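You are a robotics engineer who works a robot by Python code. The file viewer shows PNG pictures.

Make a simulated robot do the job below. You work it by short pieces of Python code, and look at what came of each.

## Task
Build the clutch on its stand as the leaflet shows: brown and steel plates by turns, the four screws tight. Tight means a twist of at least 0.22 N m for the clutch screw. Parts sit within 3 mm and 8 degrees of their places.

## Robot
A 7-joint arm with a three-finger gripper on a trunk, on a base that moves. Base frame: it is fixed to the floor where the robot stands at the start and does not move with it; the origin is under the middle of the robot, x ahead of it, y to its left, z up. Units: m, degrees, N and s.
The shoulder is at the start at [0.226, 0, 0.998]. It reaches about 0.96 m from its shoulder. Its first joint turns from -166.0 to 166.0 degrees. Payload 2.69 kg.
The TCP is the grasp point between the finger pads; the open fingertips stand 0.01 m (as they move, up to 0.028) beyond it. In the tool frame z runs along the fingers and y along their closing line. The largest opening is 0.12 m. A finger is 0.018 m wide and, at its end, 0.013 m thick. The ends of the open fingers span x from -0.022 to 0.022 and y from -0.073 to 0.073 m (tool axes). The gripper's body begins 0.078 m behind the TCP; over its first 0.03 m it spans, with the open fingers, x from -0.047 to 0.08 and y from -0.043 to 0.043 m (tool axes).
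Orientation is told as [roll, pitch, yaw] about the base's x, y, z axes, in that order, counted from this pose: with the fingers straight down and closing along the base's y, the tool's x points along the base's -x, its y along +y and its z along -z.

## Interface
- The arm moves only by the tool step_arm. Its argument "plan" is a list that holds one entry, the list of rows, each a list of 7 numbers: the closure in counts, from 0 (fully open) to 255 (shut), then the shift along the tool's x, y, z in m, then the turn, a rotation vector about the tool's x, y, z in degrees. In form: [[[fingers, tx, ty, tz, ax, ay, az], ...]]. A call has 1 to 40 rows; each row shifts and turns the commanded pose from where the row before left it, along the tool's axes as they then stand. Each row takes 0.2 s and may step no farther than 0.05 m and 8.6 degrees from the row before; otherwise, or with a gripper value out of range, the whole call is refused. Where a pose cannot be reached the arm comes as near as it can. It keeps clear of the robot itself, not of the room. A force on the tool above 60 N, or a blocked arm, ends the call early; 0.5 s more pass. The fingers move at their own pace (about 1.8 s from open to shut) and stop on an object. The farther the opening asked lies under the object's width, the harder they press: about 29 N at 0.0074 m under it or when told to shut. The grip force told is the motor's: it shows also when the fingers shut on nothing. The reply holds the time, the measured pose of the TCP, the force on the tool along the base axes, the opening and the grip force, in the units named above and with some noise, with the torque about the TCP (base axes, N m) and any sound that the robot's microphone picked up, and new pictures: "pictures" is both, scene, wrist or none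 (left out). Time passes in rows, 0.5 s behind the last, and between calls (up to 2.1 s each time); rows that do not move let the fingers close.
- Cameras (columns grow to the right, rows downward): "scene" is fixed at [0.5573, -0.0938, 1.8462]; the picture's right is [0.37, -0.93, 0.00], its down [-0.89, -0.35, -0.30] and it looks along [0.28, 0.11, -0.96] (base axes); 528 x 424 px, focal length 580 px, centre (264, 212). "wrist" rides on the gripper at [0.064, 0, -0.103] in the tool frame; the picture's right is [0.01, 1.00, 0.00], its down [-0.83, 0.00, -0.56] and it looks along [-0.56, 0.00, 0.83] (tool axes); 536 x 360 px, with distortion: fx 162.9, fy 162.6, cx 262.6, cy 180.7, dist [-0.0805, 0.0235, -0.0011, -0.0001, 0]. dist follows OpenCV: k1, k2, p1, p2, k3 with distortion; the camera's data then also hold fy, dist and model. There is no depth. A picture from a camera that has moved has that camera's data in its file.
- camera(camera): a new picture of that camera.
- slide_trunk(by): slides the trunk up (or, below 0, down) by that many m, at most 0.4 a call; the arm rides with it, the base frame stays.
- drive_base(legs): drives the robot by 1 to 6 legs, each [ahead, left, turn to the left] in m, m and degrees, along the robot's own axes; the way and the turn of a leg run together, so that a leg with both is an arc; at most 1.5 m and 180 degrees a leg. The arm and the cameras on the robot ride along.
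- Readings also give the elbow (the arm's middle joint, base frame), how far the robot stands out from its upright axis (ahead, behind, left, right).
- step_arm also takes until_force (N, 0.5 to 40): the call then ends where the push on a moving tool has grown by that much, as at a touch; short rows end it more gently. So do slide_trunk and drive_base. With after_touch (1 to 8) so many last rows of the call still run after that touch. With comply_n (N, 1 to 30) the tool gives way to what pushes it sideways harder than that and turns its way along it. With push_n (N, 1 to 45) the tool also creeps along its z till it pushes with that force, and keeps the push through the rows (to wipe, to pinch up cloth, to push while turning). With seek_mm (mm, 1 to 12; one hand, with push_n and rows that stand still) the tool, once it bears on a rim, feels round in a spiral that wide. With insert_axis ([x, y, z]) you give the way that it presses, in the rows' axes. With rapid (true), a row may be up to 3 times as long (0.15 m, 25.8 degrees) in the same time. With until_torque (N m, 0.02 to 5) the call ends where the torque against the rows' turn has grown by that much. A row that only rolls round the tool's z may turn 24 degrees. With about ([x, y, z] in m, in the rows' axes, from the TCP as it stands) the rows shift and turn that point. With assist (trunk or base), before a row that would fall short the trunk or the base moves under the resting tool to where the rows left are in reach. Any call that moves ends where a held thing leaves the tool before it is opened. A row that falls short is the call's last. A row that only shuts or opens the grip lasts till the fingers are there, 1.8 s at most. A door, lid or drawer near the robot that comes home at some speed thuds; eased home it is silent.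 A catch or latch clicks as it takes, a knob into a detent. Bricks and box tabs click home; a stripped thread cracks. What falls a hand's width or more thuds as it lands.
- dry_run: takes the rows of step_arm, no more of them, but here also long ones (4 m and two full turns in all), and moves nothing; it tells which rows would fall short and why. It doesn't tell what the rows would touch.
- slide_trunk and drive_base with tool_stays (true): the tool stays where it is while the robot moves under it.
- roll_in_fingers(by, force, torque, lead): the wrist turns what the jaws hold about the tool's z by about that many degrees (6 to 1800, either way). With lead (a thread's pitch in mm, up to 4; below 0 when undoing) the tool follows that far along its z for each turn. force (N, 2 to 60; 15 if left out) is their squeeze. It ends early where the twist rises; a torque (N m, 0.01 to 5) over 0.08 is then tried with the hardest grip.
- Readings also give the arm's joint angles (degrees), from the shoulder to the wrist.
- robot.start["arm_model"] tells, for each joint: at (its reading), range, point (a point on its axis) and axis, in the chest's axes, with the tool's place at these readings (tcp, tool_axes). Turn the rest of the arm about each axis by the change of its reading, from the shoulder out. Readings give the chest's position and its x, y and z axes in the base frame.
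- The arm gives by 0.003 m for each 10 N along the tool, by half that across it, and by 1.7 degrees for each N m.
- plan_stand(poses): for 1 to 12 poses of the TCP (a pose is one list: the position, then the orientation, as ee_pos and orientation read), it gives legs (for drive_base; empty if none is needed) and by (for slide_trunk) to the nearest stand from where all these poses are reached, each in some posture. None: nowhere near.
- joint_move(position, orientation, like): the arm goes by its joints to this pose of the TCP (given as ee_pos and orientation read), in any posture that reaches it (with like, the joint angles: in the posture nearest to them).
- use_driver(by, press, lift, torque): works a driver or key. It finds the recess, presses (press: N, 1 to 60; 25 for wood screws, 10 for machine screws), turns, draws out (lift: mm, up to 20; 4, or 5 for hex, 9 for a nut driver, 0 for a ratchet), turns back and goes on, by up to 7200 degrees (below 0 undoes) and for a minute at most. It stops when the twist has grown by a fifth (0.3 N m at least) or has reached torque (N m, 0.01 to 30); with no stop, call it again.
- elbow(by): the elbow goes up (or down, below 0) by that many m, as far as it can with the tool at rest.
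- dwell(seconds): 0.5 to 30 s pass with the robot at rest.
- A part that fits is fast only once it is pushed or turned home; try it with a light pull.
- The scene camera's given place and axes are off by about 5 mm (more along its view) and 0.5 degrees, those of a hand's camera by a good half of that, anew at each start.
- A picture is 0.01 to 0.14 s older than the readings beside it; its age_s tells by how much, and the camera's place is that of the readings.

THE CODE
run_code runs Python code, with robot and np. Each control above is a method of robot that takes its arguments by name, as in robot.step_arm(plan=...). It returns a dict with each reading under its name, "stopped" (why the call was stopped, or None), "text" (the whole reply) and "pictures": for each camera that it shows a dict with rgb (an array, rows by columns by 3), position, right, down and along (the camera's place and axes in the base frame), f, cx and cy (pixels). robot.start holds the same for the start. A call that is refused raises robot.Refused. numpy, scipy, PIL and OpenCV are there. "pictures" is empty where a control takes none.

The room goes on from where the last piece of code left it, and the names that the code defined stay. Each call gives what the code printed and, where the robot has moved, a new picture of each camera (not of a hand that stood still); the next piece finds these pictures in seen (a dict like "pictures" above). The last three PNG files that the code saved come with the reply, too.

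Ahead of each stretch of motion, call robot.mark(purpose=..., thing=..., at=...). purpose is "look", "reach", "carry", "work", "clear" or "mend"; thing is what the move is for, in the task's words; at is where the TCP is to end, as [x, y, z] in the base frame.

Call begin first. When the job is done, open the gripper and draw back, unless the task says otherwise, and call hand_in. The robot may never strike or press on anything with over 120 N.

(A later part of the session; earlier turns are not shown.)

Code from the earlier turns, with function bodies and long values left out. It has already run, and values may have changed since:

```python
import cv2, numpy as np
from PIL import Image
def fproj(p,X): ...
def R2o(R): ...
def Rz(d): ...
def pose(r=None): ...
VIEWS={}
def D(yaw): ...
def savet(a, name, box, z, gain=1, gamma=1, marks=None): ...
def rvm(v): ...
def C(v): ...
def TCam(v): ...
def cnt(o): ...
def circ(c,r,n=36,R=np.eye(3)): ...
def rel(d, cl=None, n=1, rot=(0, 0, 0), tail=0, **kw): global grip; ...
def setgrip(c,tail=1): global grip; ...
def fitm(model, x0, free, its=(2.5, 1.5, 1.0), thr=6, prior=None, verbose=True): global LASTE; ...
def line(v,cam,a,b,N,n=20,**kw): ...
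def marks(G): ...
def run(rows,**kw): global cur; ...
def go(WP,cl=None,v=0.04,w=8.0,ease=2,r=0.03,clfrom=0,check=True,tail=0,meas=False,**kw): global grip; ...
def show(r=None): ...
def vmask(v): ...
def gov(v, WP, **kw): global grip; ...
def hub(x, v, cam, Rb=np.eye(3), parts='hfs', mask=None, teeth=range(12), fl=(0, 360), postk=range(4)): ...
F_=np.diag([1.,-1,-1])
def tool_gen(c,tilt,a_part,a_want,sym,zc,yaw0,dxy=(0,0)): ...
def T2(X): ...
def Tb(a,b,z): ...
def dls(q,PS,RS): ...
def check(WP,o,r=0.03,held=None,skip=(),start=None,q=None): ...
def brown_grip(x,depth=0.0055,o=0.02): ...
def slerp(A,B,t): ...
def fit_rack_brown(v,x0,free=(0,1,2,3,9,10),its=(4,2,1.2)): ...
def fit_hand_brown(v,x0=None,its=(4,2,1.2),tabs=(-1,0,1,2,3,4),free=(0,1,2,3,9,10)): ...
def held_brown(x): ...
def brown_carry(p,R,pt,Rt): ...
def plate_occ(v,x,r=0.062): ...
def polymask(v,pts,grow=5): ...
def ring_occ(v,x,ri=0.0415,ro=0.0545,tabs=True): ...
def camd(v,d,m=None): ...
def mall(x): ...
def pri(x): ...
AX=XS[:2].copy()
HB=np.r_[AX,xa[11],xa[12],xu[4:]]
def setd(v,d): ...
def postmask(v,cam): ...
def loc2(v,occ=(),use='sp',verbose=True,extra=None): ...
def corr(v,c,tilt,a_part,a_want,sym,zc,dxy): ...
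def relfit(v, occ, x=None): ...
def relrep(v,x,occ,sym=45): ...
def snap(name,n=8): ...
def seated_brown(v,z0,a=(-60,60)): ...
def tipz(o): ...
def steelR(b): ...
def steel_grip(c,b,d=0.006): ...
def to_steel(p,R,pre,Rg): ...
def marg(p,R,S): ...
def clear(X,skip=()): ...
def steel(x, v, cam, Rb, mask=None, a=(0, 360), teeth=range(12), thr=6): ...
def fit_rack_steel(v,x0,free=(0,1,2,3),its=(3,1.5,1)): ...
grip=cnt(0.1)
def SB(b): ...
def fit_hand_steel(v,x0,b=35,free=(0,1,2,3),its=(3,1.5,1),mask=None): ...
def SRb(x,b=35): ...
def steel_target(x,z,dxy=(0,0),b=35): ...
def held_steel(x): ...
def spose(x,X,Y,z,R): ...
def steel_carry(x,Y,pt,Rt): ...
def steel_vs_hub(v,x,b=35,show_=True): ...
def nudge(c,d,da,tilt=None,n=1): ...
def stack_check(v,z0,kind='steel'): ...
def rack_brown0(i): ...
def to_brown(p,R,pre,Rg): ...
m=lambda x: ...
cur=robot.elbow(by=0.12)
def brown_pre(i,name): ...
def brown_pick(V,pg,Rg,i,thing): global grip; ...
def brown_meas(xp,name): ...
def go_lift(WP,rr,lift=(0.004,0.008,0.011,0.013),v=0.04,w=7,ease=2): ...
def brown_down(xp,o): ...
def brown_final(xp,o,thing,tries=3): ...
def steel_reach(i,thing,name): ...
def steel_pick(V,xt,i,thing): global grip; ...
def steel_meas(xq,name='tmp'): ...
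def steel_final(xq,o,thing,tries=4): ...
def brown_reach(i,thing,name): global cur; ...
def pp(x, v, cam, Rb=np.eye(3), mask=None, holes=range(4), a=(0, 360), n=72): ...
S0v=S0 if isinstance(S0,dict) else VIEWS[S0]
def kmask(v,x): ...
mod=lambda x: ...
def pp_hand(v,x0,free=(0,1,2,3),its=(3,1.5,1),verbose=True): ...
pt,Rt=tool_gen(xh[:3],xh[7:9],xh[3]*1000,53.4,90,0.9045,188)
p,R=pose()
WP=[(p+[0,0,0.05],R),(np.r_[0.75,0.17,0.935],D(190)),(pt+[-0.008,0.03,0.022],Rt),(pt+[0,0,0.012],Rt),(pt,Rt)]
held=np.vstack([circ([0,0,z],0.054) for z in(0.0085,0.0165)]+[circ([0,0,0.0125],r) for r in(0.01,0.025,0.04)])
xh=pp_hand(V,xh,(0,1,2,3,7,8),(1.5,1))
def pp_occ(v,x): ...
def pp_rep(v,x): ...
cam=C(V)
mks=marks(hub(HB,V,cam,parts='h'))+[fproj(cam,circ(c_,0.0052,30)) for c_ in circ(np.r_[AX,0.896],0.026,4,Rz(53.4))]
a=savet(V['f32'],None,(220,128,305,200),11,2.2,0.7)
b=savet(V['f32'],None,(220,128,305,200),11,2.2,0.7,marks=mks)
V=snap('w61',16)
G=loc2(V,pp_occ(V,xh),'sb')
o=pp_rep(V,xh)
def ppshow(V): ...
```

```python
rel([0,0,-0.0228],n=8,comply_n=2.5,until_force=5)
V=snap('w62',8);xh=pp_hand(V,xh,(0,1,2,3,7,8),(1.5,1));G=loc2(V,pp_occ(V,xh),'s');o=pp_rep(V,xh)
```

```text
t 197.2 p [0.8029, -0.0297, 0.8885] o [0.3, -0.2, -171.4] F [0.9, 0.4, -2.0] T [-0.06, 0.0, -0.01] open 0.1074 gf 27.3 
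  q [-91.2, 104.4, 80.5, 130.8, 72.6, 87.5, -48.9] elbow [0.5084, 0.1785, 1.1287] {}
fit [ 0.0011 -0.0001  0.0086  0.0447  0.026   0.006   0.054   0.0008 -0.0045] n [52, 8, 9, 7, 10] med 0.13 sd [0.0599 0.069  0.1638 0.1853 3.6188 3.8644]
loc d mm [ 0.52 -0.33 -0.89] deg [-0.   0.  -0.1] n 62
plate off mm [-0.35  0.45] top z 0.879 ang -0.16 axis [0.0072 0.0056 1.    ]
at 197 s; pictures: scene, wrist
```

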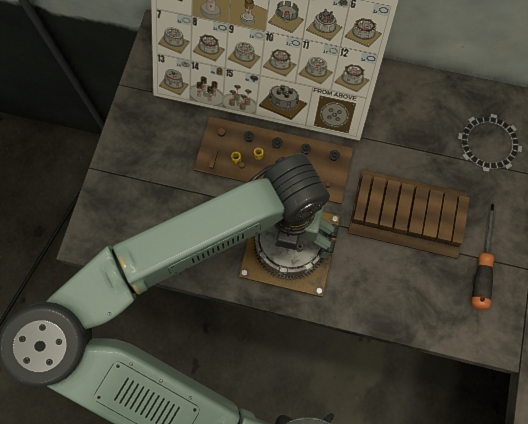

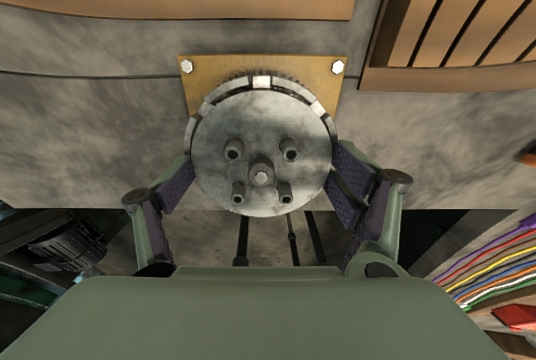

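```python
robot.mark(purpose='clear',thing='pressure plate',at=list(map(float,pose()[0])))
setgrip(cnt(0.115),2)
V=snap('w63',12);G=loc2(V,(),'sp')
mk=vmask(V)&postmask(V,C(V))
xs=fitm(lambda x:pp(x,V,C(V),rvm([x[7],x[8],0]),mask=mk,holes=()),[AX[0],AX[1],0.873,0.0534,0.026,0.006,0.054,0,0],[0,1,2],its=(3,1.5,1))
xs=fitm(lambda x:pp(x,V,C(V),rvm([x[7],x[8],0]),mask=mk,holes=()),xs,[0,1,2,7,8],its=(1,))
hb=fitm(lambda x:hub(x,V,C(V),parts='h'),HB,[0,1,3],its=(2,1))
savet(V['f32'],'a.png',(170,60,360,230),6,marks=marks(pp(xs,V,C(V),holes=()))+marks(hub(hb,V,C(V),parts='h')))
```

```text
t 197.9 p [0.8028, -0.0297, 0.8884] o [0.3, -0.2, -171.4] F [0.1, -0.3, 0.3] T [0.04, 0.02, 0.01] open 0.1146 gf 0.0 
  q [-91.2, 104.4, 80.5, 130.8, 72.6, 87.4, -48.9] elbow [0.5084, 0.1785, 1.1287] {'mean force': [0.14, -0.28, -0.42]}
loc d mm [-0.12 -0.35 -1.25] deg [ 0.04 -0.51 -0.11] n 177
fit [ 0.8038 -0.0302  0.8729  0.0534  0.026   0.006   0.054   0.      0.    ] n [69] med 0.25 sd [0.0729 0.1093 0.1705]
fit [ 0.8038 -0.0304  0.8735  0.0534  0.026   0.006   0.054   0.0085 -0.02  ] n [69] med 0.15 sd [0.0663 0.1062 0.1504 4.7249 4.2394]
fit [ 0.8049 -0.0302  0.8961  0.0535  0.0261  0.0028  0.0484  0.0535  0.0279  0.0411  0.0051  0.0341  0.028 ] n [13, 16, 15, 12] med 0.28 sd [0.0753 0.0834 0.1604]
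at 198 s; pictures: scene, wrist, a.png
```

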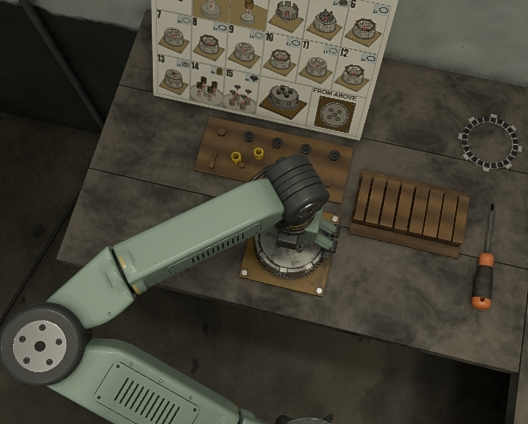

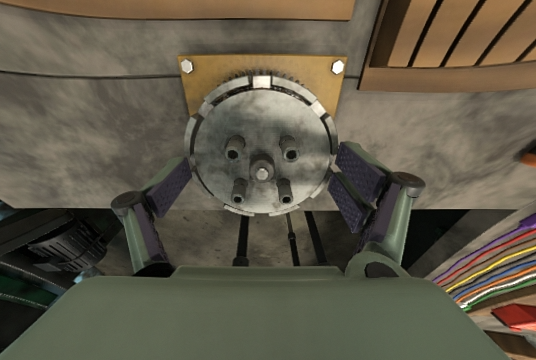

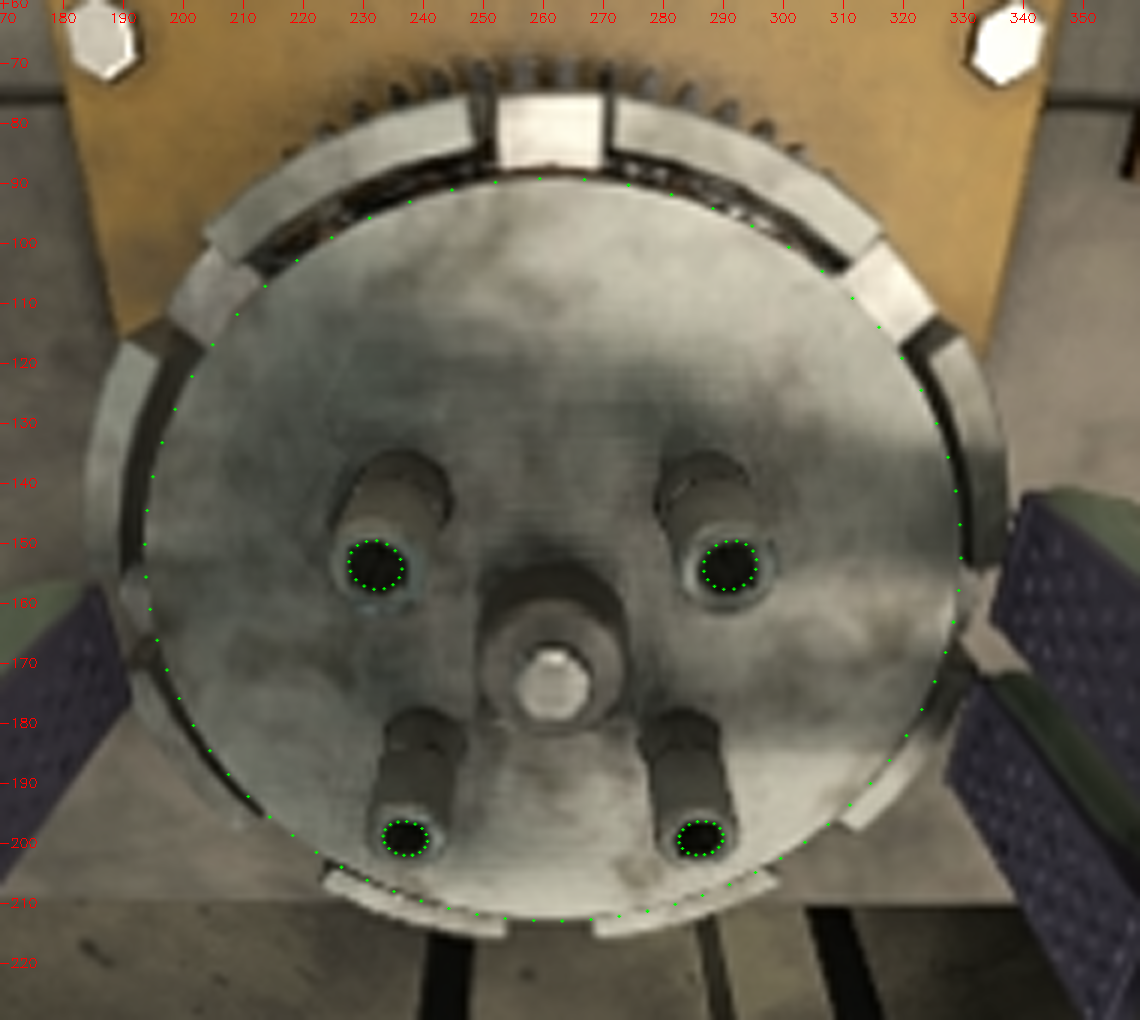

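```python
def cylsil(v,cam,c,r,h,rw=0.0014,Rb=np.eye(3),n=14,parts='tbs',**kw):
    # outline of an upright cylinder with rounded rims; c = middle of the top face
    c=np.array(c,float);up=Rb[:,2];e=Rb.T@(np.array(cam['position'])-(c-up*h/2));rho=np.hypot(e[0],e[1]);a0=np.arctan2(e[1],e[0])
    al=np.arccos(min(1,r/rho)) if rho>r else 0;G=[]
    def ring(z,angs):
        N=np.stack([np.cos(angs),np.sin(angs),0*angs],1)@Rb.T;T=np.stack([-np.sin(angs),np.cos(angs),0*angs],1)@Rb.T
        P=c-up*z+(r-rw)*N;d=P-np.array(cam['position']);m=np.cross(T,d);m/=np.linalg.norm(m,axis=1)[:,None];m*=np.sign((m*N).sum(1)+1e-9)[:,None]
        return dict(v=v,cam=cam,P=P+rw*m,T=T,N=m,**kw)
    if 't' in parts: G.append(ring(rw,a0+np.linspace(al+0.1,2*np.pi-al-0.1,n)))
    if 'b' in parts: G.append(ring(h-rw,a0+np.linspace(-al,al,n//2+2)[1:-1]))
    if 's' in parts:
        for s in(1,-1):
            N=Rb@[np.cos(a0+s*al),np.sin(a0+s*al),0];G.append(line(v,cam,c+r*N-up*0.003,c+r*N-up*(h-0.003),N,5,**kw))
    return G
YW=[0.5,0.5,-1]
def spring(x,v,cam,Rb=np.eye(3),mask=None,parts='tbs'):
    return cylsil(v,cam,x[:3],x[3],x[4],Rb=Rb,w=YW,pol=-1,thr=8,mask=vmask(v) if mask is None else mask,parts=parts)
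SP0=[(0.9254,0.1271),(0.9493,0.0911),(0.9341,0.0437),(0.955,-0.003)]
vs=[VIEWS[k] for k in('w3','w4','w9','w53','w48','w47','w22','w24')]+[S0v]
SP=[]
for s in SP0:
    x=fitm(lambda x:sum([spring(x,v,C(v)) for v in vs],[]),[s[0],s[1],0.8275,0.0095,0.0205],[0,1],its=(6,4,2),verbose=False)
    x=fitm(lambda x:sum([spring(x,v,C(v)) for v in vs],[]),x,range(5),its=(2,1.5),verbose=False);print(x,sum(int(e[2].sum()) for e in LASTE),T2(x[:3]));SP.append(x)
v=VIEWS['w9'];savet(v['f32'],'a.png',(40,30,260,170),6,marks=sum([marks(spring(x,v,C(v))) for x in SP],[]))
v=VIEWS['w53'];savet(v['f32'],'b.png',(80,90,200,280),6,marks=sum([marks(spring(x,v,C(v))) for x in SP],[]))
```

```text
[0.9249 0.1272 0.8292 0.0088 0.0192] 182 [[0.1417 0.1382 0.8292]]
[0.9493 0.0911 0.8282 0.009  0.0197] 184 [[0.1606 0.0989 0.8282]]
[0.9342 0.0436 0.8279 0.009  0.0195] 176 [[0.1387 0.0542 0.8279]]
[ 0.9573 -0.0009  0.8293  0.0087  0.0209] 177 [[0.1551 0.0068 0.8293]]
at 198 s; pictures: a.png, b.png
```

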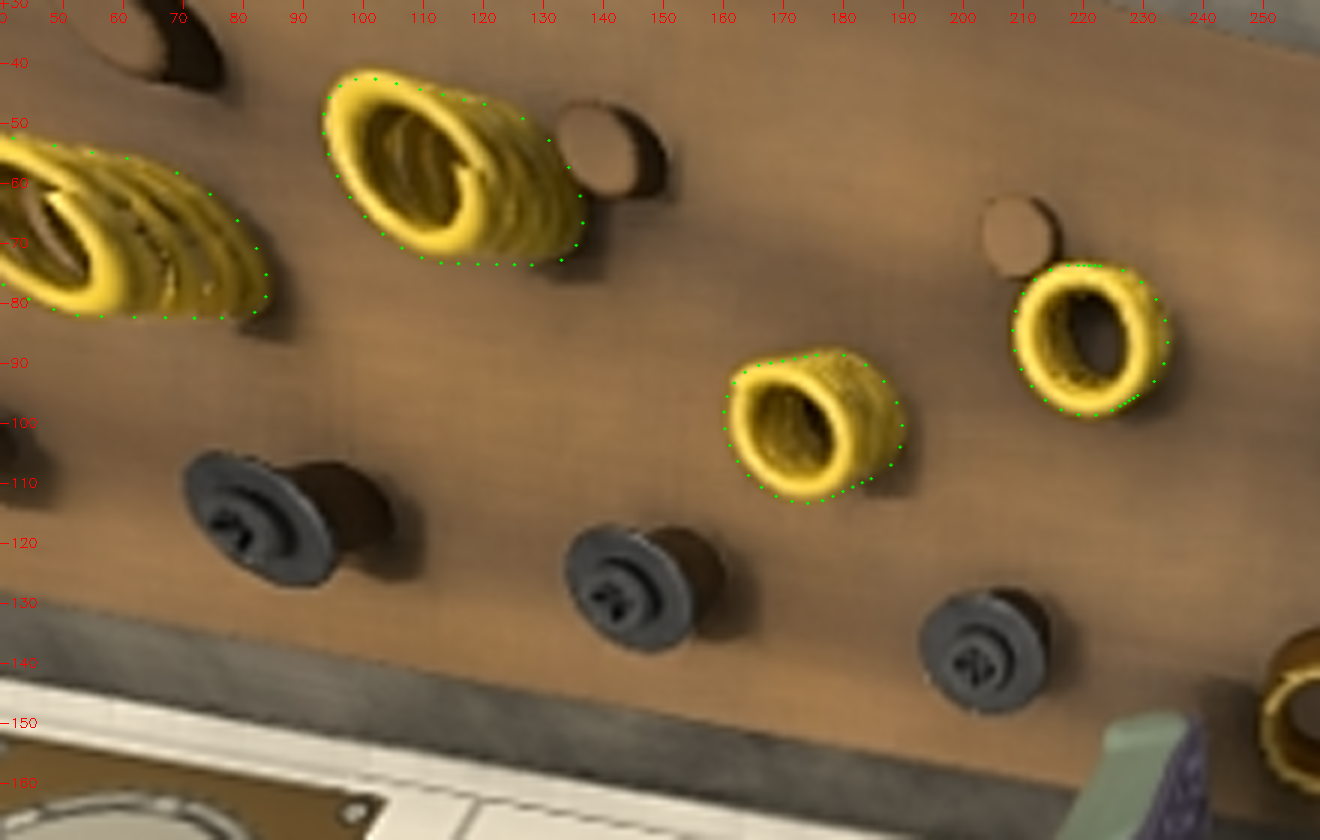

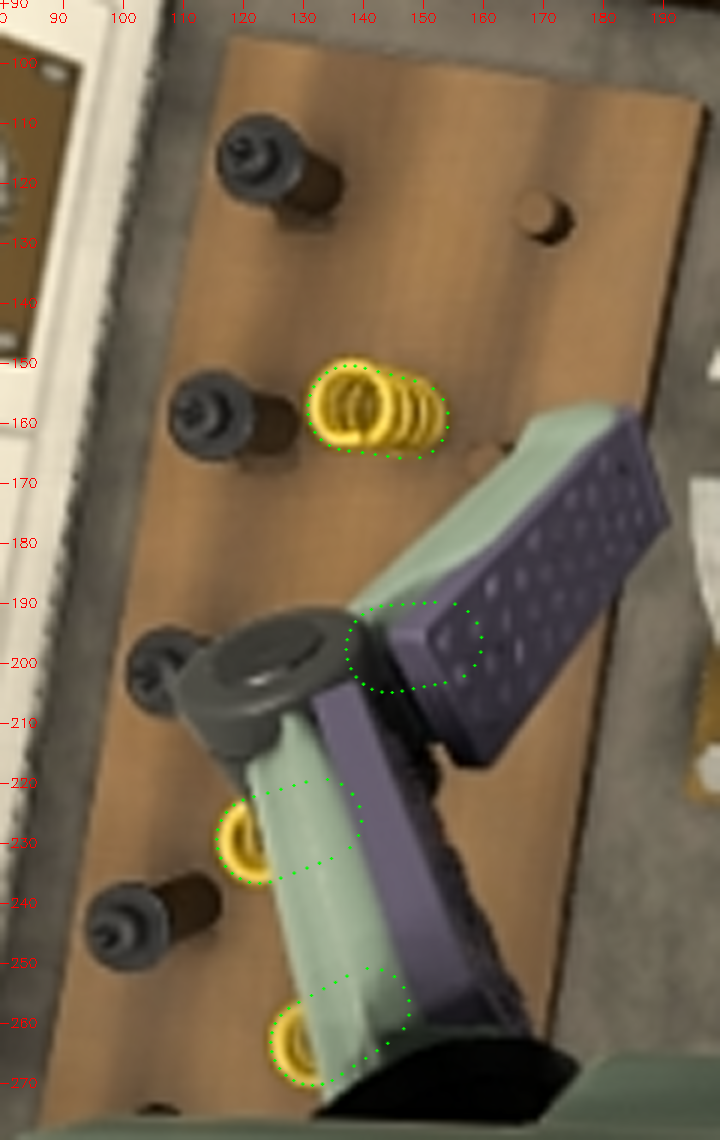

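```python
BW=[-1,0,1.]
def screw(x,v,cam,Rb=np.eye(3),mask=None,parts='f'):
    # x: cx,cy,z flange top, r flange, flange thickness, r head, head height
    m_=vmask(v) if mask is None else mask;G=[]
    if 'f' in parts: G+=cylsil(v,cam,x[:3],x[3],x[4],rw=0.0002,Rb=Rb,n=20,parts='tb',w=BW,pol=-1,thr=4,mask=m_)
    return G
SC0=[(0.9749,0.1211),(0.983,0.066),(0.991,0.010),(0.999,-0.045)]
SC=[]
for s in SC0:
    x=fitm(lambda x:sum([screw(x,v,C(v)) for v in vs],[]),[s[0],s[1],0.825,0.0098,0.0015,0.005,0.004],[0,1,2],its=(4,3,2),verbose=False)
    x=fitm(lambda x:sum([screw(x,v,C(v)) for v in vs],[]),x,range(4),its=(2,1.5),verbose=False);print(x,sum(int(e[2].sum()) for e in LASTE),T2(x[:3]));SC.append(x)
def scm(v,x): return marks(screw(x,v,C(v)))+[fproj(C(v),circ(x[:3]+[0,0,z],0.005,16)) for z in(0.004,)]
v=VIEWS['w4'];savet(v['f32'],'a.png',(70,95,200,190),9,1.6,0.8,marks=sum([scm(v,x) for x in SC],[]))
v=VIEWS['w52'];savet(v['f32'],'b.png',(215,135,275,175),18,1.3,0.8)
def foot(o,g=0.002):
    P=[]
    for sg,hx in((-1,0.009),(1,0.022)):
        for x in np.linspace(-hx,hx,12):
            for y in np.linspace(o/2,o/2+0.013+g,5): P.append([x,sg*y,0])
    return np.array(P)
def yawclear(c,obs,o,yaws=range(30,250,10)):
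    F=foot(o);return {y:round(min(np.linalg.norm((F@D(y).T)[:,:2]+c[:2]-b[:2],axis=1).min()-b[3] for b in obs)*1e3) for y in yaws}
for i in range(4): print(i,yawclear(SP[i],SC+[SP[j] for j in range(4) if j!=i],0.028))
```

```text
[0.974  0.1213 0.824  0.0096 0.0015 0.005  0.004 ] 239 [[0.1895 0.1253 0.824 ]]
[0.9825 0.0662 0.8237 0.0096 0.0015 0.005  0.004 ] 216 [[0.1898 0.0695 0.8237]]
[0.9901 0.0114 0.8237 0.0096 0.0015 0.005  0.004 ] 182 [[0.1893 0.0142 0.8237]]
[ 0.9987 -0.0444  0.8238  0.0096  0.0015  0.005   0.004 ] 157 [[ 0.1897 -0.0423  0.8238]]
0 {30: 6, 40: 5, 50: 4, 60: 5, 70: 9, 80: 11, 90: 11, 100: 10, 110: 11, 120: 14, 130: 14, 140: 11, 150: 8, 160: 4, 170: 0, 180: -1, 190: 2, 200: 4, 210: 6, 220: 4, 230: 4, 240: 1}
1 {30: 2, 40: 2, 50: 3, 60: 1, 70: -2, 80: 1, 90: 5, 100: 7, 110: 2, 120: -1, 130: 0, 140: 0, 150: 0, 160: -1, 170: 2, 180: 2, 190: -3, 200: -4, 210: 0, 220: 2, 230: 3, 240: 3}
2 {30: 6, 40: 11, 50: 11, 60: 14, 70: 17, 80: 17, 90: 14, 100: 13, 110: 15, 120: 15, 130: 13, 140: 11, 150: 11, 160: 7, 170: 5, 180: 7, 190: 10, 200: 12, 210: 12, 220: 11, 230: 9, 240: 5}
3 {30: 12, 40: 11, 50: 8, 60: 5, 70: 4, 80: -1, 90: -5, 100: -4, 110: -4, 120: -4, 130: -5, 140: -1, 150: 4, 160: 8, 170: 12, 180: 12, 190: 11, 200: 10, 210: 5, 220: 2, 230: -1, 240: -5}
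at 198 s; pictures: a.png, b.png
```

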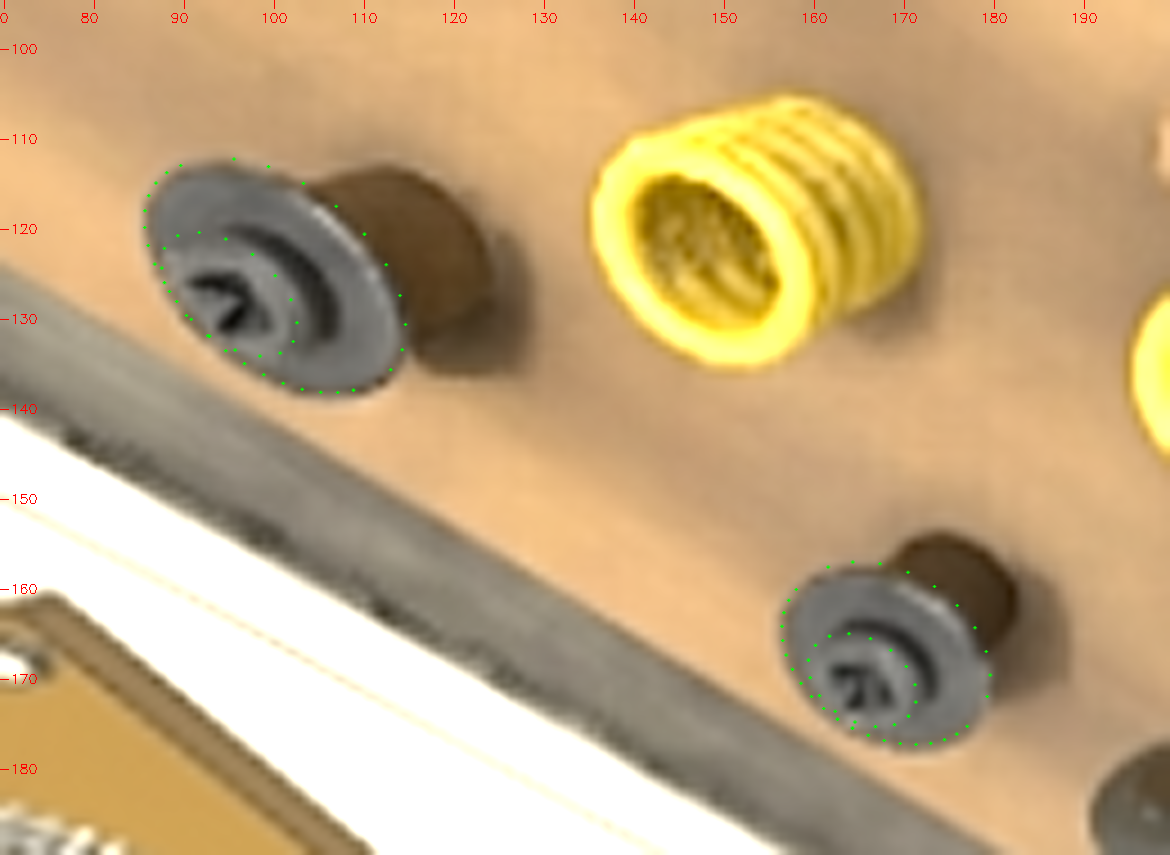

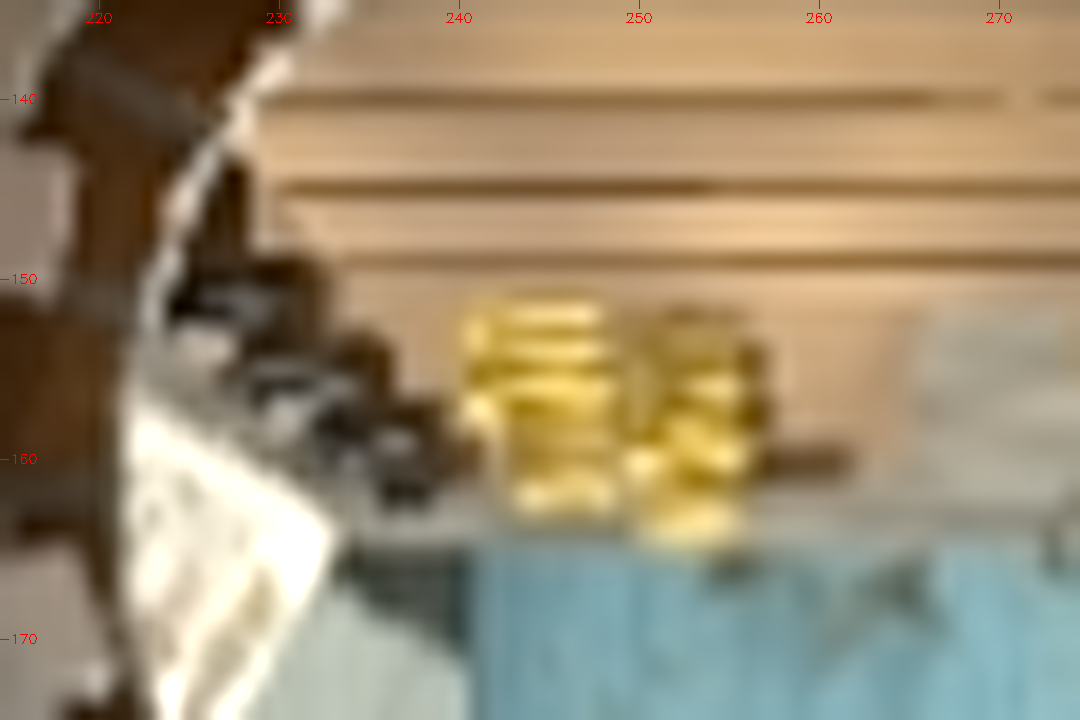

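```python
POST=[np.r_[AX,0.896]+Rz(53.45+90*k)@[0.026,0,0] for k in range(4)]
print(np.array(POST))
for s in SP: s[2]=0.8285;s[3]=0.009;s[4]=0.0205
def sp_fit(V,x):
    x=fitm(lambda x:spring(x,V,C(V)),x,[0,1],its=(5,3,1.5),verbose=False)
    x=fitm(lambda x:spring(x,V,C(V)),x,[0,1,2],its=(1.5,),prior=lambda y:np.array([(y[2]-0.8285)/0.001*0.3]))
    return x
def sp_reach(i,yaw,name,thing,up=0.04):
    s=SP[i];p,R=pose();pt=np.r_[s[:2],0.8285+0.006+0.0283];Rt=D(yaw)
    d=pt-p;d[2]=0;u_=d/np.linalg.norm(d)
    WP=[(p+[0,0,up],R),(np.r_[(p+u_*max(0.075,0.6*np.linalg.norm(d)))[:2],p[2]+up+0.003],slerp(R,Rt,0.6)),(pt+[0,0,0.02],Rt),(pt,Rt)]
    robot.mark(purpose='reach',thing=thing,at=[float(s[0]),float(s[1]),0.85])
    return WP
WP=sp_reach(3,183,'w64','first spring',0.05)
check(WP,0.03,skip=('pp',));check(WP,0.115,skip=('pp',))
go(WP,cnt(0.028),v=0.03,clfrom=0.25,meas=True)
V=snap('w64');xs=sp_fit(V,SP[3]);print('open',cur['opening'],'spring in tool',(V['ee'][1].T@(xs[:3]-V['ee'][0])*1e3).round(1))
savet(V['f32'],'a.png',(200,100,330,200),8,marks=marks(spring(xs,V,C(V))))
```

```text
[[ 0.8203 -0.0094  0.896 ]
 [ 0.784  -0.0148  0.896 ]
 [ 0.7894 -0.0512  0.896 ]
 [ 0.8257 -0.0458  0.896 ]]
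{('hand', 'basket'): (0, 0.0), ('hand', 'posts'): (0, 0.0), ('hand', 'board'): (7, 0.95)}
q end [-71. 101.  90. 101.  79.  88. -33.] min margin 16 elbow z min 1.069
{('hand', 'basket'): (16, 0.0), ('hand', 'posts'): (25, 0.0), ('hand', 'board'): (23, 0.95)}
q end [-71. 101.  90. 101.  79.  88. -33.] min margin 16 elbow z min 1.069
t 200.3 p [0.9595, 0.0013, 0.8619] o [0.0, 0.0, -176.8] F [0.7, -0.2, 0.2] T [-0.04, 0.01, -0.01] open 0.0275 gf 0.1 
  q [-70.5, 101.8, 90.2, 101.1, 78.5, 87.5, -33.4] elbow [0.63, 0.1489, 1.1069] {}
  err mm [ 2.2  2.2 -0.9] cmd-meas [-1.4 -1.5  0.7]
fit [ 0.9581 -0.0004  0.8264  0.009   0.0205] n [14, 7, 5, 5] med 0.15 sd [0.5213 0.0915 1.0755]
open 0.0275 spring in tool [-1.5  1.7 35.5]
at 200 s; pictures: scene, wrist, a.png
```

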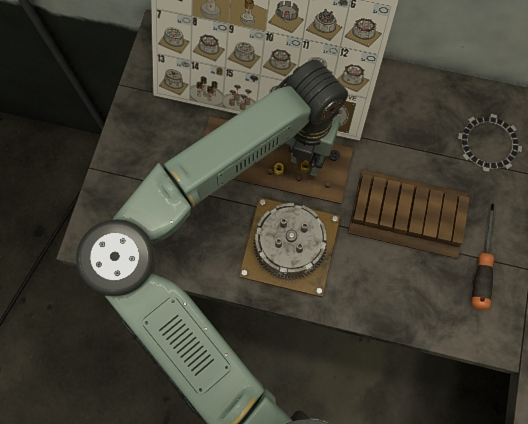

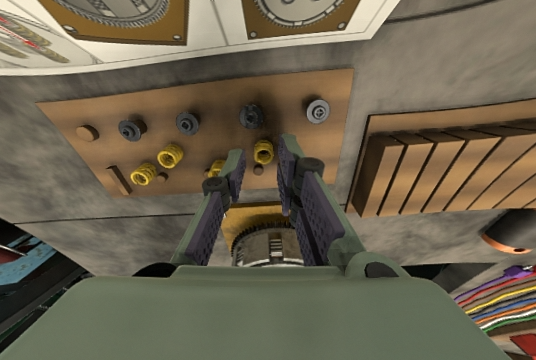

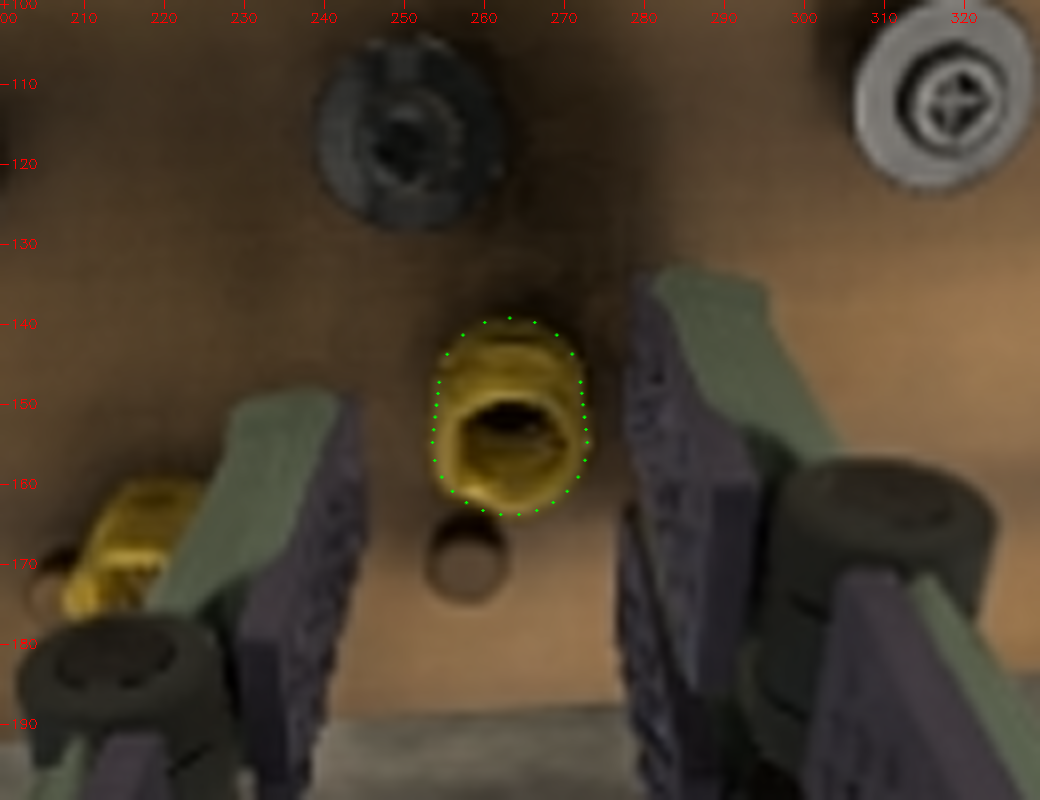

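```python
def sp_fit(V,x):
    x=np.array(x);x[2]=0.828
    x=fitm(lambda x:spring(x,V,C(V)),x,[0,1],its=(5,3,1.5),verbose=False)
    print('n',[int(e[2].sum()) for e in LASTE],'spring in tool',(V['ee'][1].T@(x[:3]-V['ee'][0])*1e3).round(1));return x
def sp_hand(V,x0=None,free=(0,1,2),verbose=True):
    cam=TCam(V);x=np.array([0,0.0005,0.021,0.009,0.0205]) if x0 is None else np.array(x0)
    ones=np.ones(V['f32'].shape[:2],bool);xr=x.copy()
    return fitm(lambda x:spring(x,V,cam,F_,mask=ones),x,free,its=(3,1.5,1),verbose=verbose,prior=lambda y:np.array([(y[0]-0)/0.0004*0.3,(y[2]-xr[2])/0.002*0.3]))
def sp_grip(V,xs,name):
    R=D(R2o(V['ee'][1])[2]);pg=xs[:3]+[0,0,0.021]-R@[0,0.0005,0]
    gov(V,[(pg+[0,0,0.007],R),(pg,R)],vel=0.006,ease=1)
    setgrip(cnt(0.013),2)
    V=snap(name);x=sp_hand(V)
    savet(V['f32'],'a.png',(215,120,315,200),10,1.3,marks=marks(spring(x,V,TCam(V),F_)));return x
xs=sp_fit(V,SP[3]);xh=sp_grip(V,xs,'w65')
```

```text
n [14, 7, 5, 5] spring in tool [-0.8  1.7 33.9]
t 201.5 p [0.9574, -0.0029, 0.8499] o [-0.1, 0.1, -176.8] F [-1.4, 0.4, 0.1] T [0.0, 0.07, 0.02] open 0.0275 gf 0.1 
  q [-70.5, 101.0, 91.3, 102.1, 79.6, 86.4, -34.2] elbow [0.63, 0.1506, 1.1044] {}
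t 202.6 p [0.9575, -0.0029, 0.8498] o [-0.1, 0.1, -176.8] F [-0.1, -0.8, 0.1] T [-0.01, 0.02, 0.02] open 0.017 gf 14.5 
  q [-70.5, 101.0, 91.3, 102.1, 79.6, 86.4, -34.1] elbow [0.63, 0.1506, 1.1044] {'mean force': [0.16, -0.05, -0.08]}
fit [0.0003 0.0001 0.022  0.009  0.0205] n [14, 7, 5, 5] med 0.16 sd [0.4181 0.0897 0.7855]
at 203 s; pictures: scene, wrist, a.png
```

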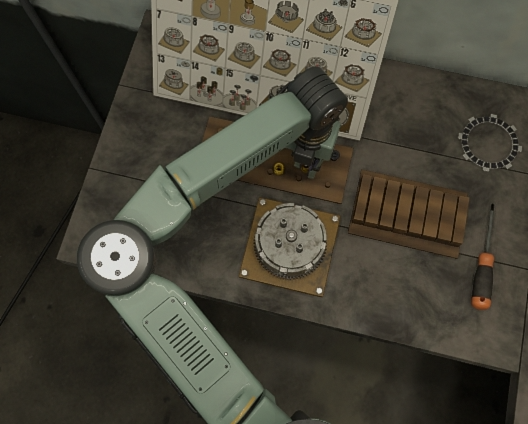

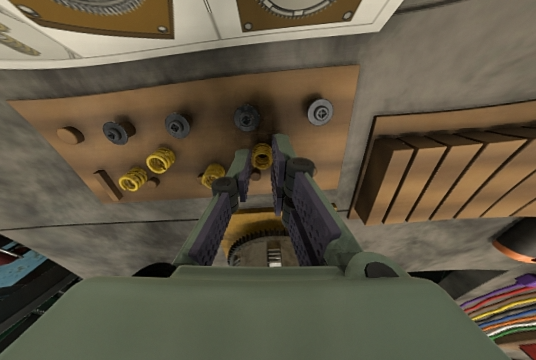

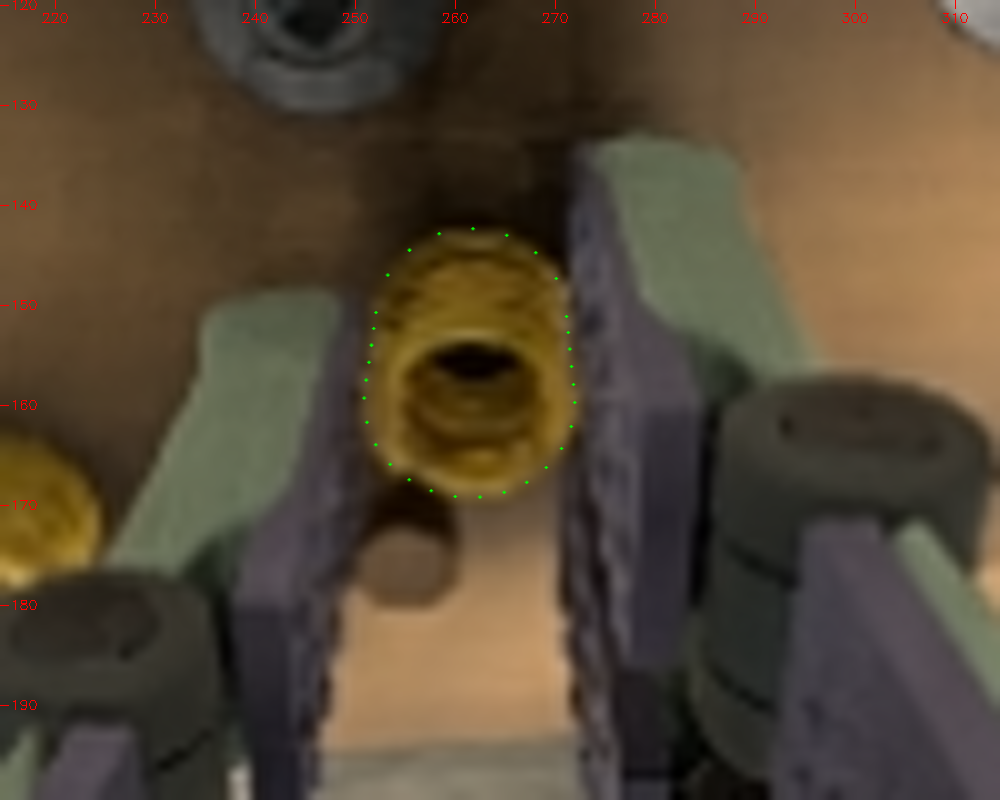

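```python
def finger_occ(v,o=None):
    o=v['read']['opening'] if o is None else o;cam=TCam(v);t=tipz(o);L=[]
    for sg,hx in((-1,0.0095),(1,0.0225)):
        P=[[x,sg*y,z] for x in(-hx,hx) for y,z in((o/2,t),(o/2+0.014,t),(o/2,t-0.05),(o/2+0.026,t-0.05))]
        L.append(cv2.convexHull(fproj(cam,np.array(P)).astype(np.float32))[:,0])
    return L
def cyl_occ(cam,c,r,h,Rb=np.eye(3)):
    return cv2.convexHull(fproj(cam,np.vstack([circ(c,r,16,Rb),circ(np.array(c)-Rb[:,2]*h,r,16,Rb)])).astype(np.float32))[:,0]
XPP=np.array([0.8042,-0.0303,0.873,0.0534,0.026,0.006,0.054])
def sp_carry(xh,k,yaw,thing):
    Rt=D(yaw);pt=POST[k]+[0,0,0.0045]-Rt@(xh[:3]+[0,0,0.0205]);p,R=pose()
    d=pt-p;d[2]=0;u_=d/np.linalg.norm(d)
    WP=[(p+[0,0,0.04],R),(np.r_[(pt-u_*0.075)[:2],pt[2]+0.012],slerp(R,Rt,0.8)),(pt+[0,0,0.012],Rt),(pt,Rt)]
    held=np.vstack([circ([0,0,z],0.009,8) for z in(0.022,0.0425)])
    check(WP,0.018,held=held,skip=('pp',))
    robot.mark(purpose='carry',thing=thing,at=[float(pt[0]),float(pt[1]),0.922])
    go_lift(WP,0.03,lift=(0.006,0.012),v=0.03)
def sp_meas(xh,k,name,pic=True):
    V=snap(name);xh=sp_hand(V,xh,verbose=False)
    occ=[cyl_occ(TCam(V),xh[:3],0.0095,0.0205,F_)]+finger_occ(V)
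    G=loc2(V,occ,'sp');p,R=V['ee'];b=p+R@(xh[:3]+[0,0,0.0205]);d=(b-POST[k])*1e3
    print('in hand',(xh[:3]*1e3).round(2),'spring foot vs post',d.round(2),'axis',R[:,2].round(4))
    if pic: savet(V['f32'],'a.png',(195,85,335,205),8,1.3,marks=marks(spring(xh,V,TCam(V),F_))+marks(G))
    return xh,dict(c=b,d=d)
sp_carry(xh,3,188.4,'first spring');xh,o=sp_meas(xh,3,'w66')
```

```text
{('hand', 'board'): (6, 0.0), ('held', 'bench'): (18, 0.0), ('held', 'board'): (0, 0.0), ('held', 'posts'): (4, 0.94), ('hand', 'posts'): (19, 0.94), ('held', 'basket'): (28, 0.94)}
q end [-87. 109.  75. 125.  66.  91. -49.] min margin 14 elbow z min 1.071
t 205.2 p [0.8248, -0.0449, 0.9427] o [0.1, -0.2, -172.2] F [0.0, -0.1, 0.1] T [-0.02, -0.01, 0.03] open 0.017 gf 14.1 
  q [-86.8, 108.7, 74.5, 125.1, 65.8, 91.4, -49.0] elbow [0.5325, 0.1665, 1.1556] {}
loc d mm [ 0.08 -0.47 -0.35] deg [0.06 0.02 0.18] n 133
in hand [ 0.27  0.13 22.04] spring foot vs post [-0.72  0.26  3.81] axis [-0.0036 -0.0012 -1.    ]
at 205 s; pictures: scene, wrist, a.png
```

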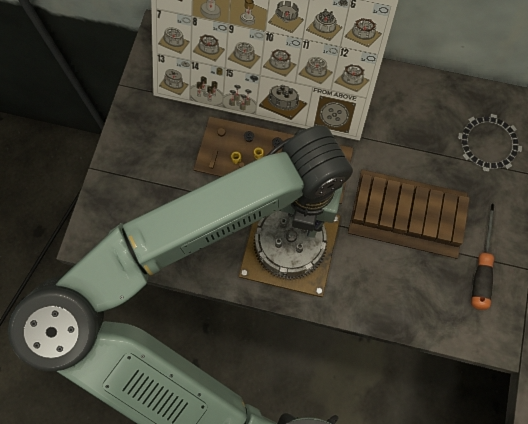

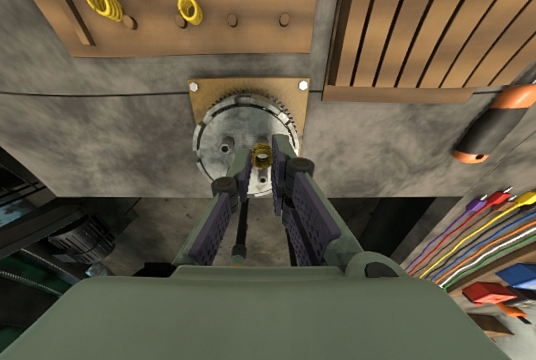

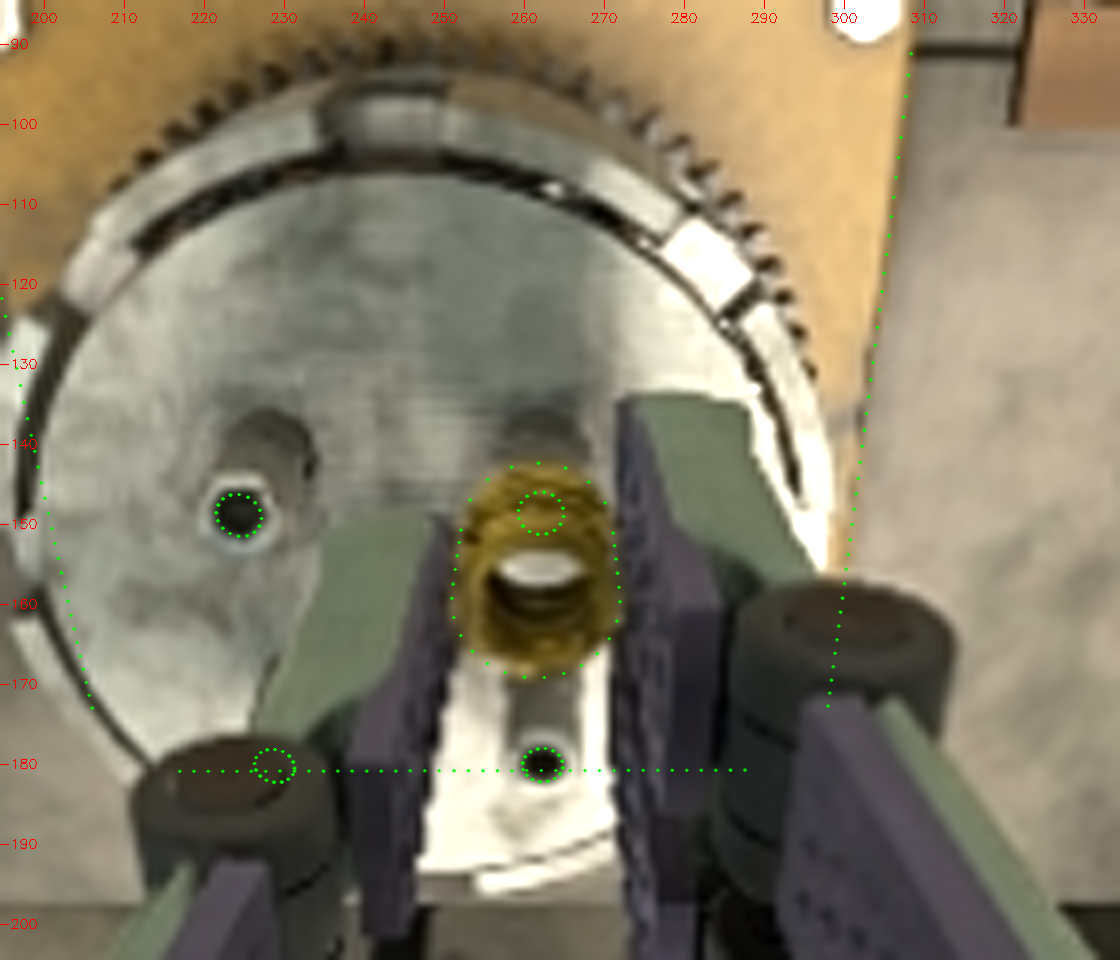

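```python
def sp_down(o,xh):
    V=VIEWS[list(VIEWS)[-1]];dz=0.8922-(o['c'][2]+(xh[2]+0.0205-0.0276))
    p,R=pose();d=o['d']/1e3
    rows=[[float(grip)]+(R.T@[-d[0],-d[1],-0.002]).tolist()+[0,0,0]]
    n=6;rows+=[[float(grip)]+(R.T@[0,0,(dz+0.002)/n]).tolist()+[0,0,0]]*n
    run(rows,until_force=4);show();return not cur['stopped']
ok=sp_down(o,xh);xh,o=sp_meas(xh,3,'w67')
```

```text
t 207.0 p [0.8244, -0.0458, 0.9203] o [0.1, -0.2, -172.2] F [0.5, 0.5, -0.4] T [-0.01, -0.02, 0.03] open 0.017 gf 14.1 
  q [-86.4, 107.4, 77.3, 126.3, 68.4, 89.6, -49.6] elbow [0.5369, 0.1716, 1.1452] {}
loc d mm [ 0.9  -0.07 -0.15] deg [ 0.15 -0.29  0.01] n 121
in hand [ 0.16  0.11 22.13] spring foot vs post [ -0.19  -0.17 -18.48] axis [ 0.0018  0.0005 -1.    ]
at 207 s; pictures: scene, wrist, a.png
```

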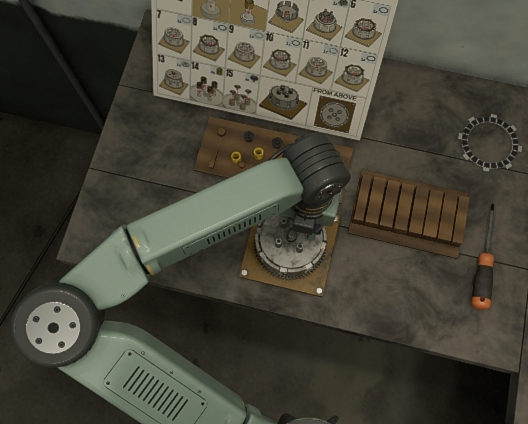

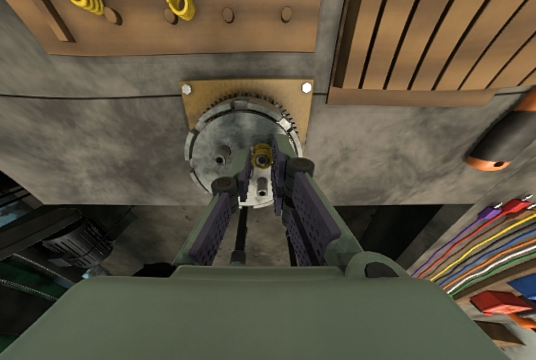

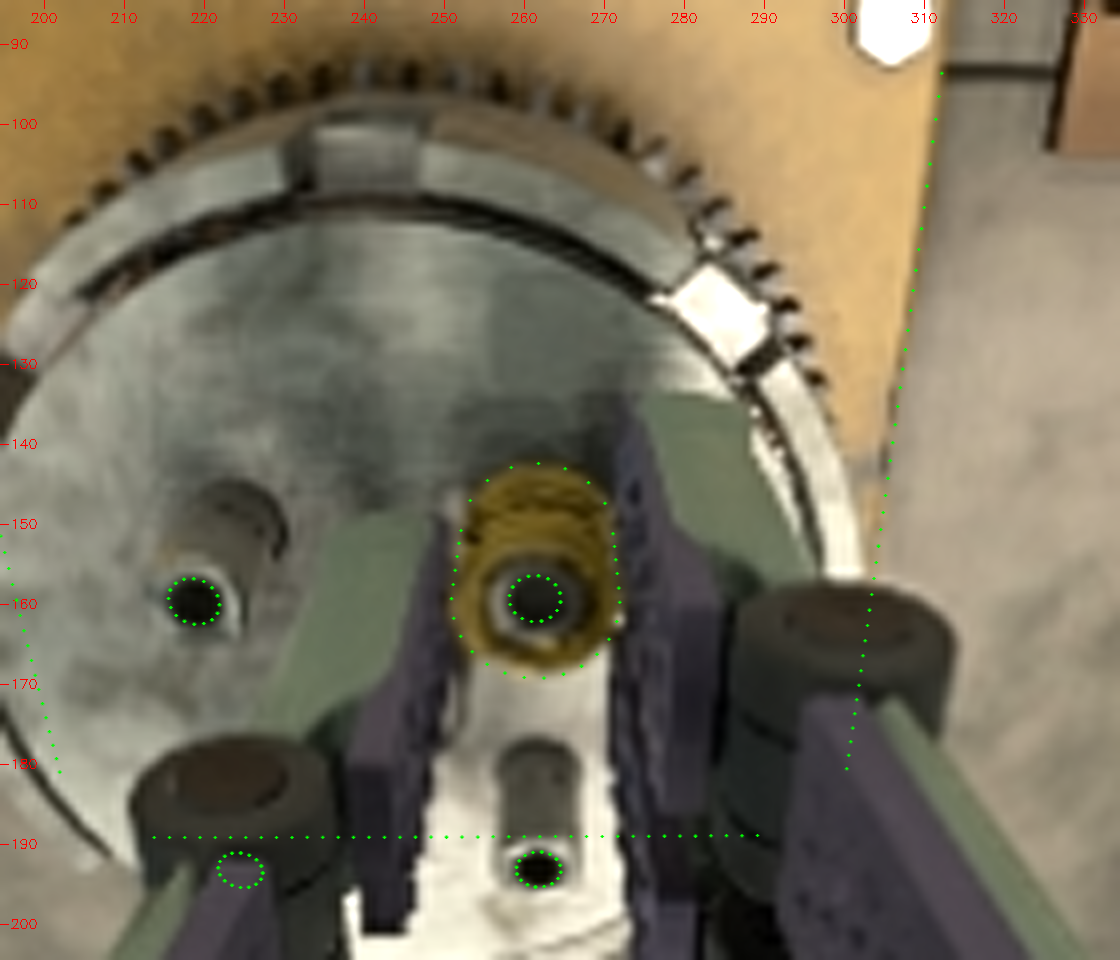

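```python
def sp_release(k,thing,name):
    robot.mark(purpose='clear',thing=thing,at=list(map(float,pose()[0])))
    setgrip(cnt(0.024),1)
    V=snap(name);loc2(V,finger_occ(V),'sp');ones=np.ones(V['f32'].shape[:2],bool)
    x=fitm(lambda x:spring(x,V,C(V),mask=ones),np.r_[POST[k][:2],0.8935,0.009,0.0205],[0,1,2],its=(3,1.5,1),verbose=False,prior=lambda y:(y[:2]-POST[k][:2])/0.0007*0.3)
    print('spring top z',x[2].round(4),'off',((x[:2]-POST[k][:2])*1e3).round(1))
    savet(V['f32'],'b.png',(215,120,315,200),8,1.3,marks=marks(spring(x,V,C(V))));return x[2]<0.896
ok=sp_release(3,'first spring','w68')
def sp_go(i,yaw,name,thing):
    WP=sp_reach(i,yaw,name,thing,0.022);check(WP,0.03,skip=('pp',))
    go(WP,cnt(0.028),v=0.03,clfrom=0.25,meas=True,r=0.02)
    V=snap(name);xs=sp_fit(V,SP[i]);savet(V['f32'],'a.png',(200,100,330,200),8,1.3,marks=marks(spring(xs,V,C(V))));return V,xs
if ok: V,xs=sp_go(2,195,'w69','second spring')
```

```text
t 207.6 p [0.8243, -0.0459, 0.9204] o [0.1, -0.2, -172.2] F [0.1, -0.5, -0.1] T [0.01, -0.03, 0.01] open 0.0233 gf 0.1 
  q [-86.4, 107.4, 77.3, 126.3, 68.4, 89.6, -49.6] elbow [0.5369, 0.1716, 1.1452] {'mean force': [-0.13, 0.22, 0.25]}
loc d mm [ 0.9  -0.13 -0.23] deg [ 0.2  -0.36  0.01] n 142
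spring top z 0.8929 off [-1.  -0.8]
{('hand', 'posts'): (8, 0.0), ('hand', 'board'): (7, 0.94)}
q end [-77. 102.  90. 102.  78.  88. -40.] min margin 15 elbow z min 1.073
t 209.8 p [0.9339, 0.0446, 0.8648] o [-0.1, 0.2, -164.7] F [0.7, -0.7, -0.2] T [0.0, -0.01, -0.03] open 0.0274 gf 0.1 
  q [-77.0, 102.5, 90.0, 102.5, 77.9, 87.2, -40.5] elbow [0.5931, 0.1666, 1.1119] {}
  err mm [-0.3  1.   2. ] cmd-meas [ 1.   0.9 -1.2]
n [14, 7, 5, 5] spring in tool [-1.1  0.7 36.8]
at 210 s; pictures: scene, wrist, b.png, a.png
```

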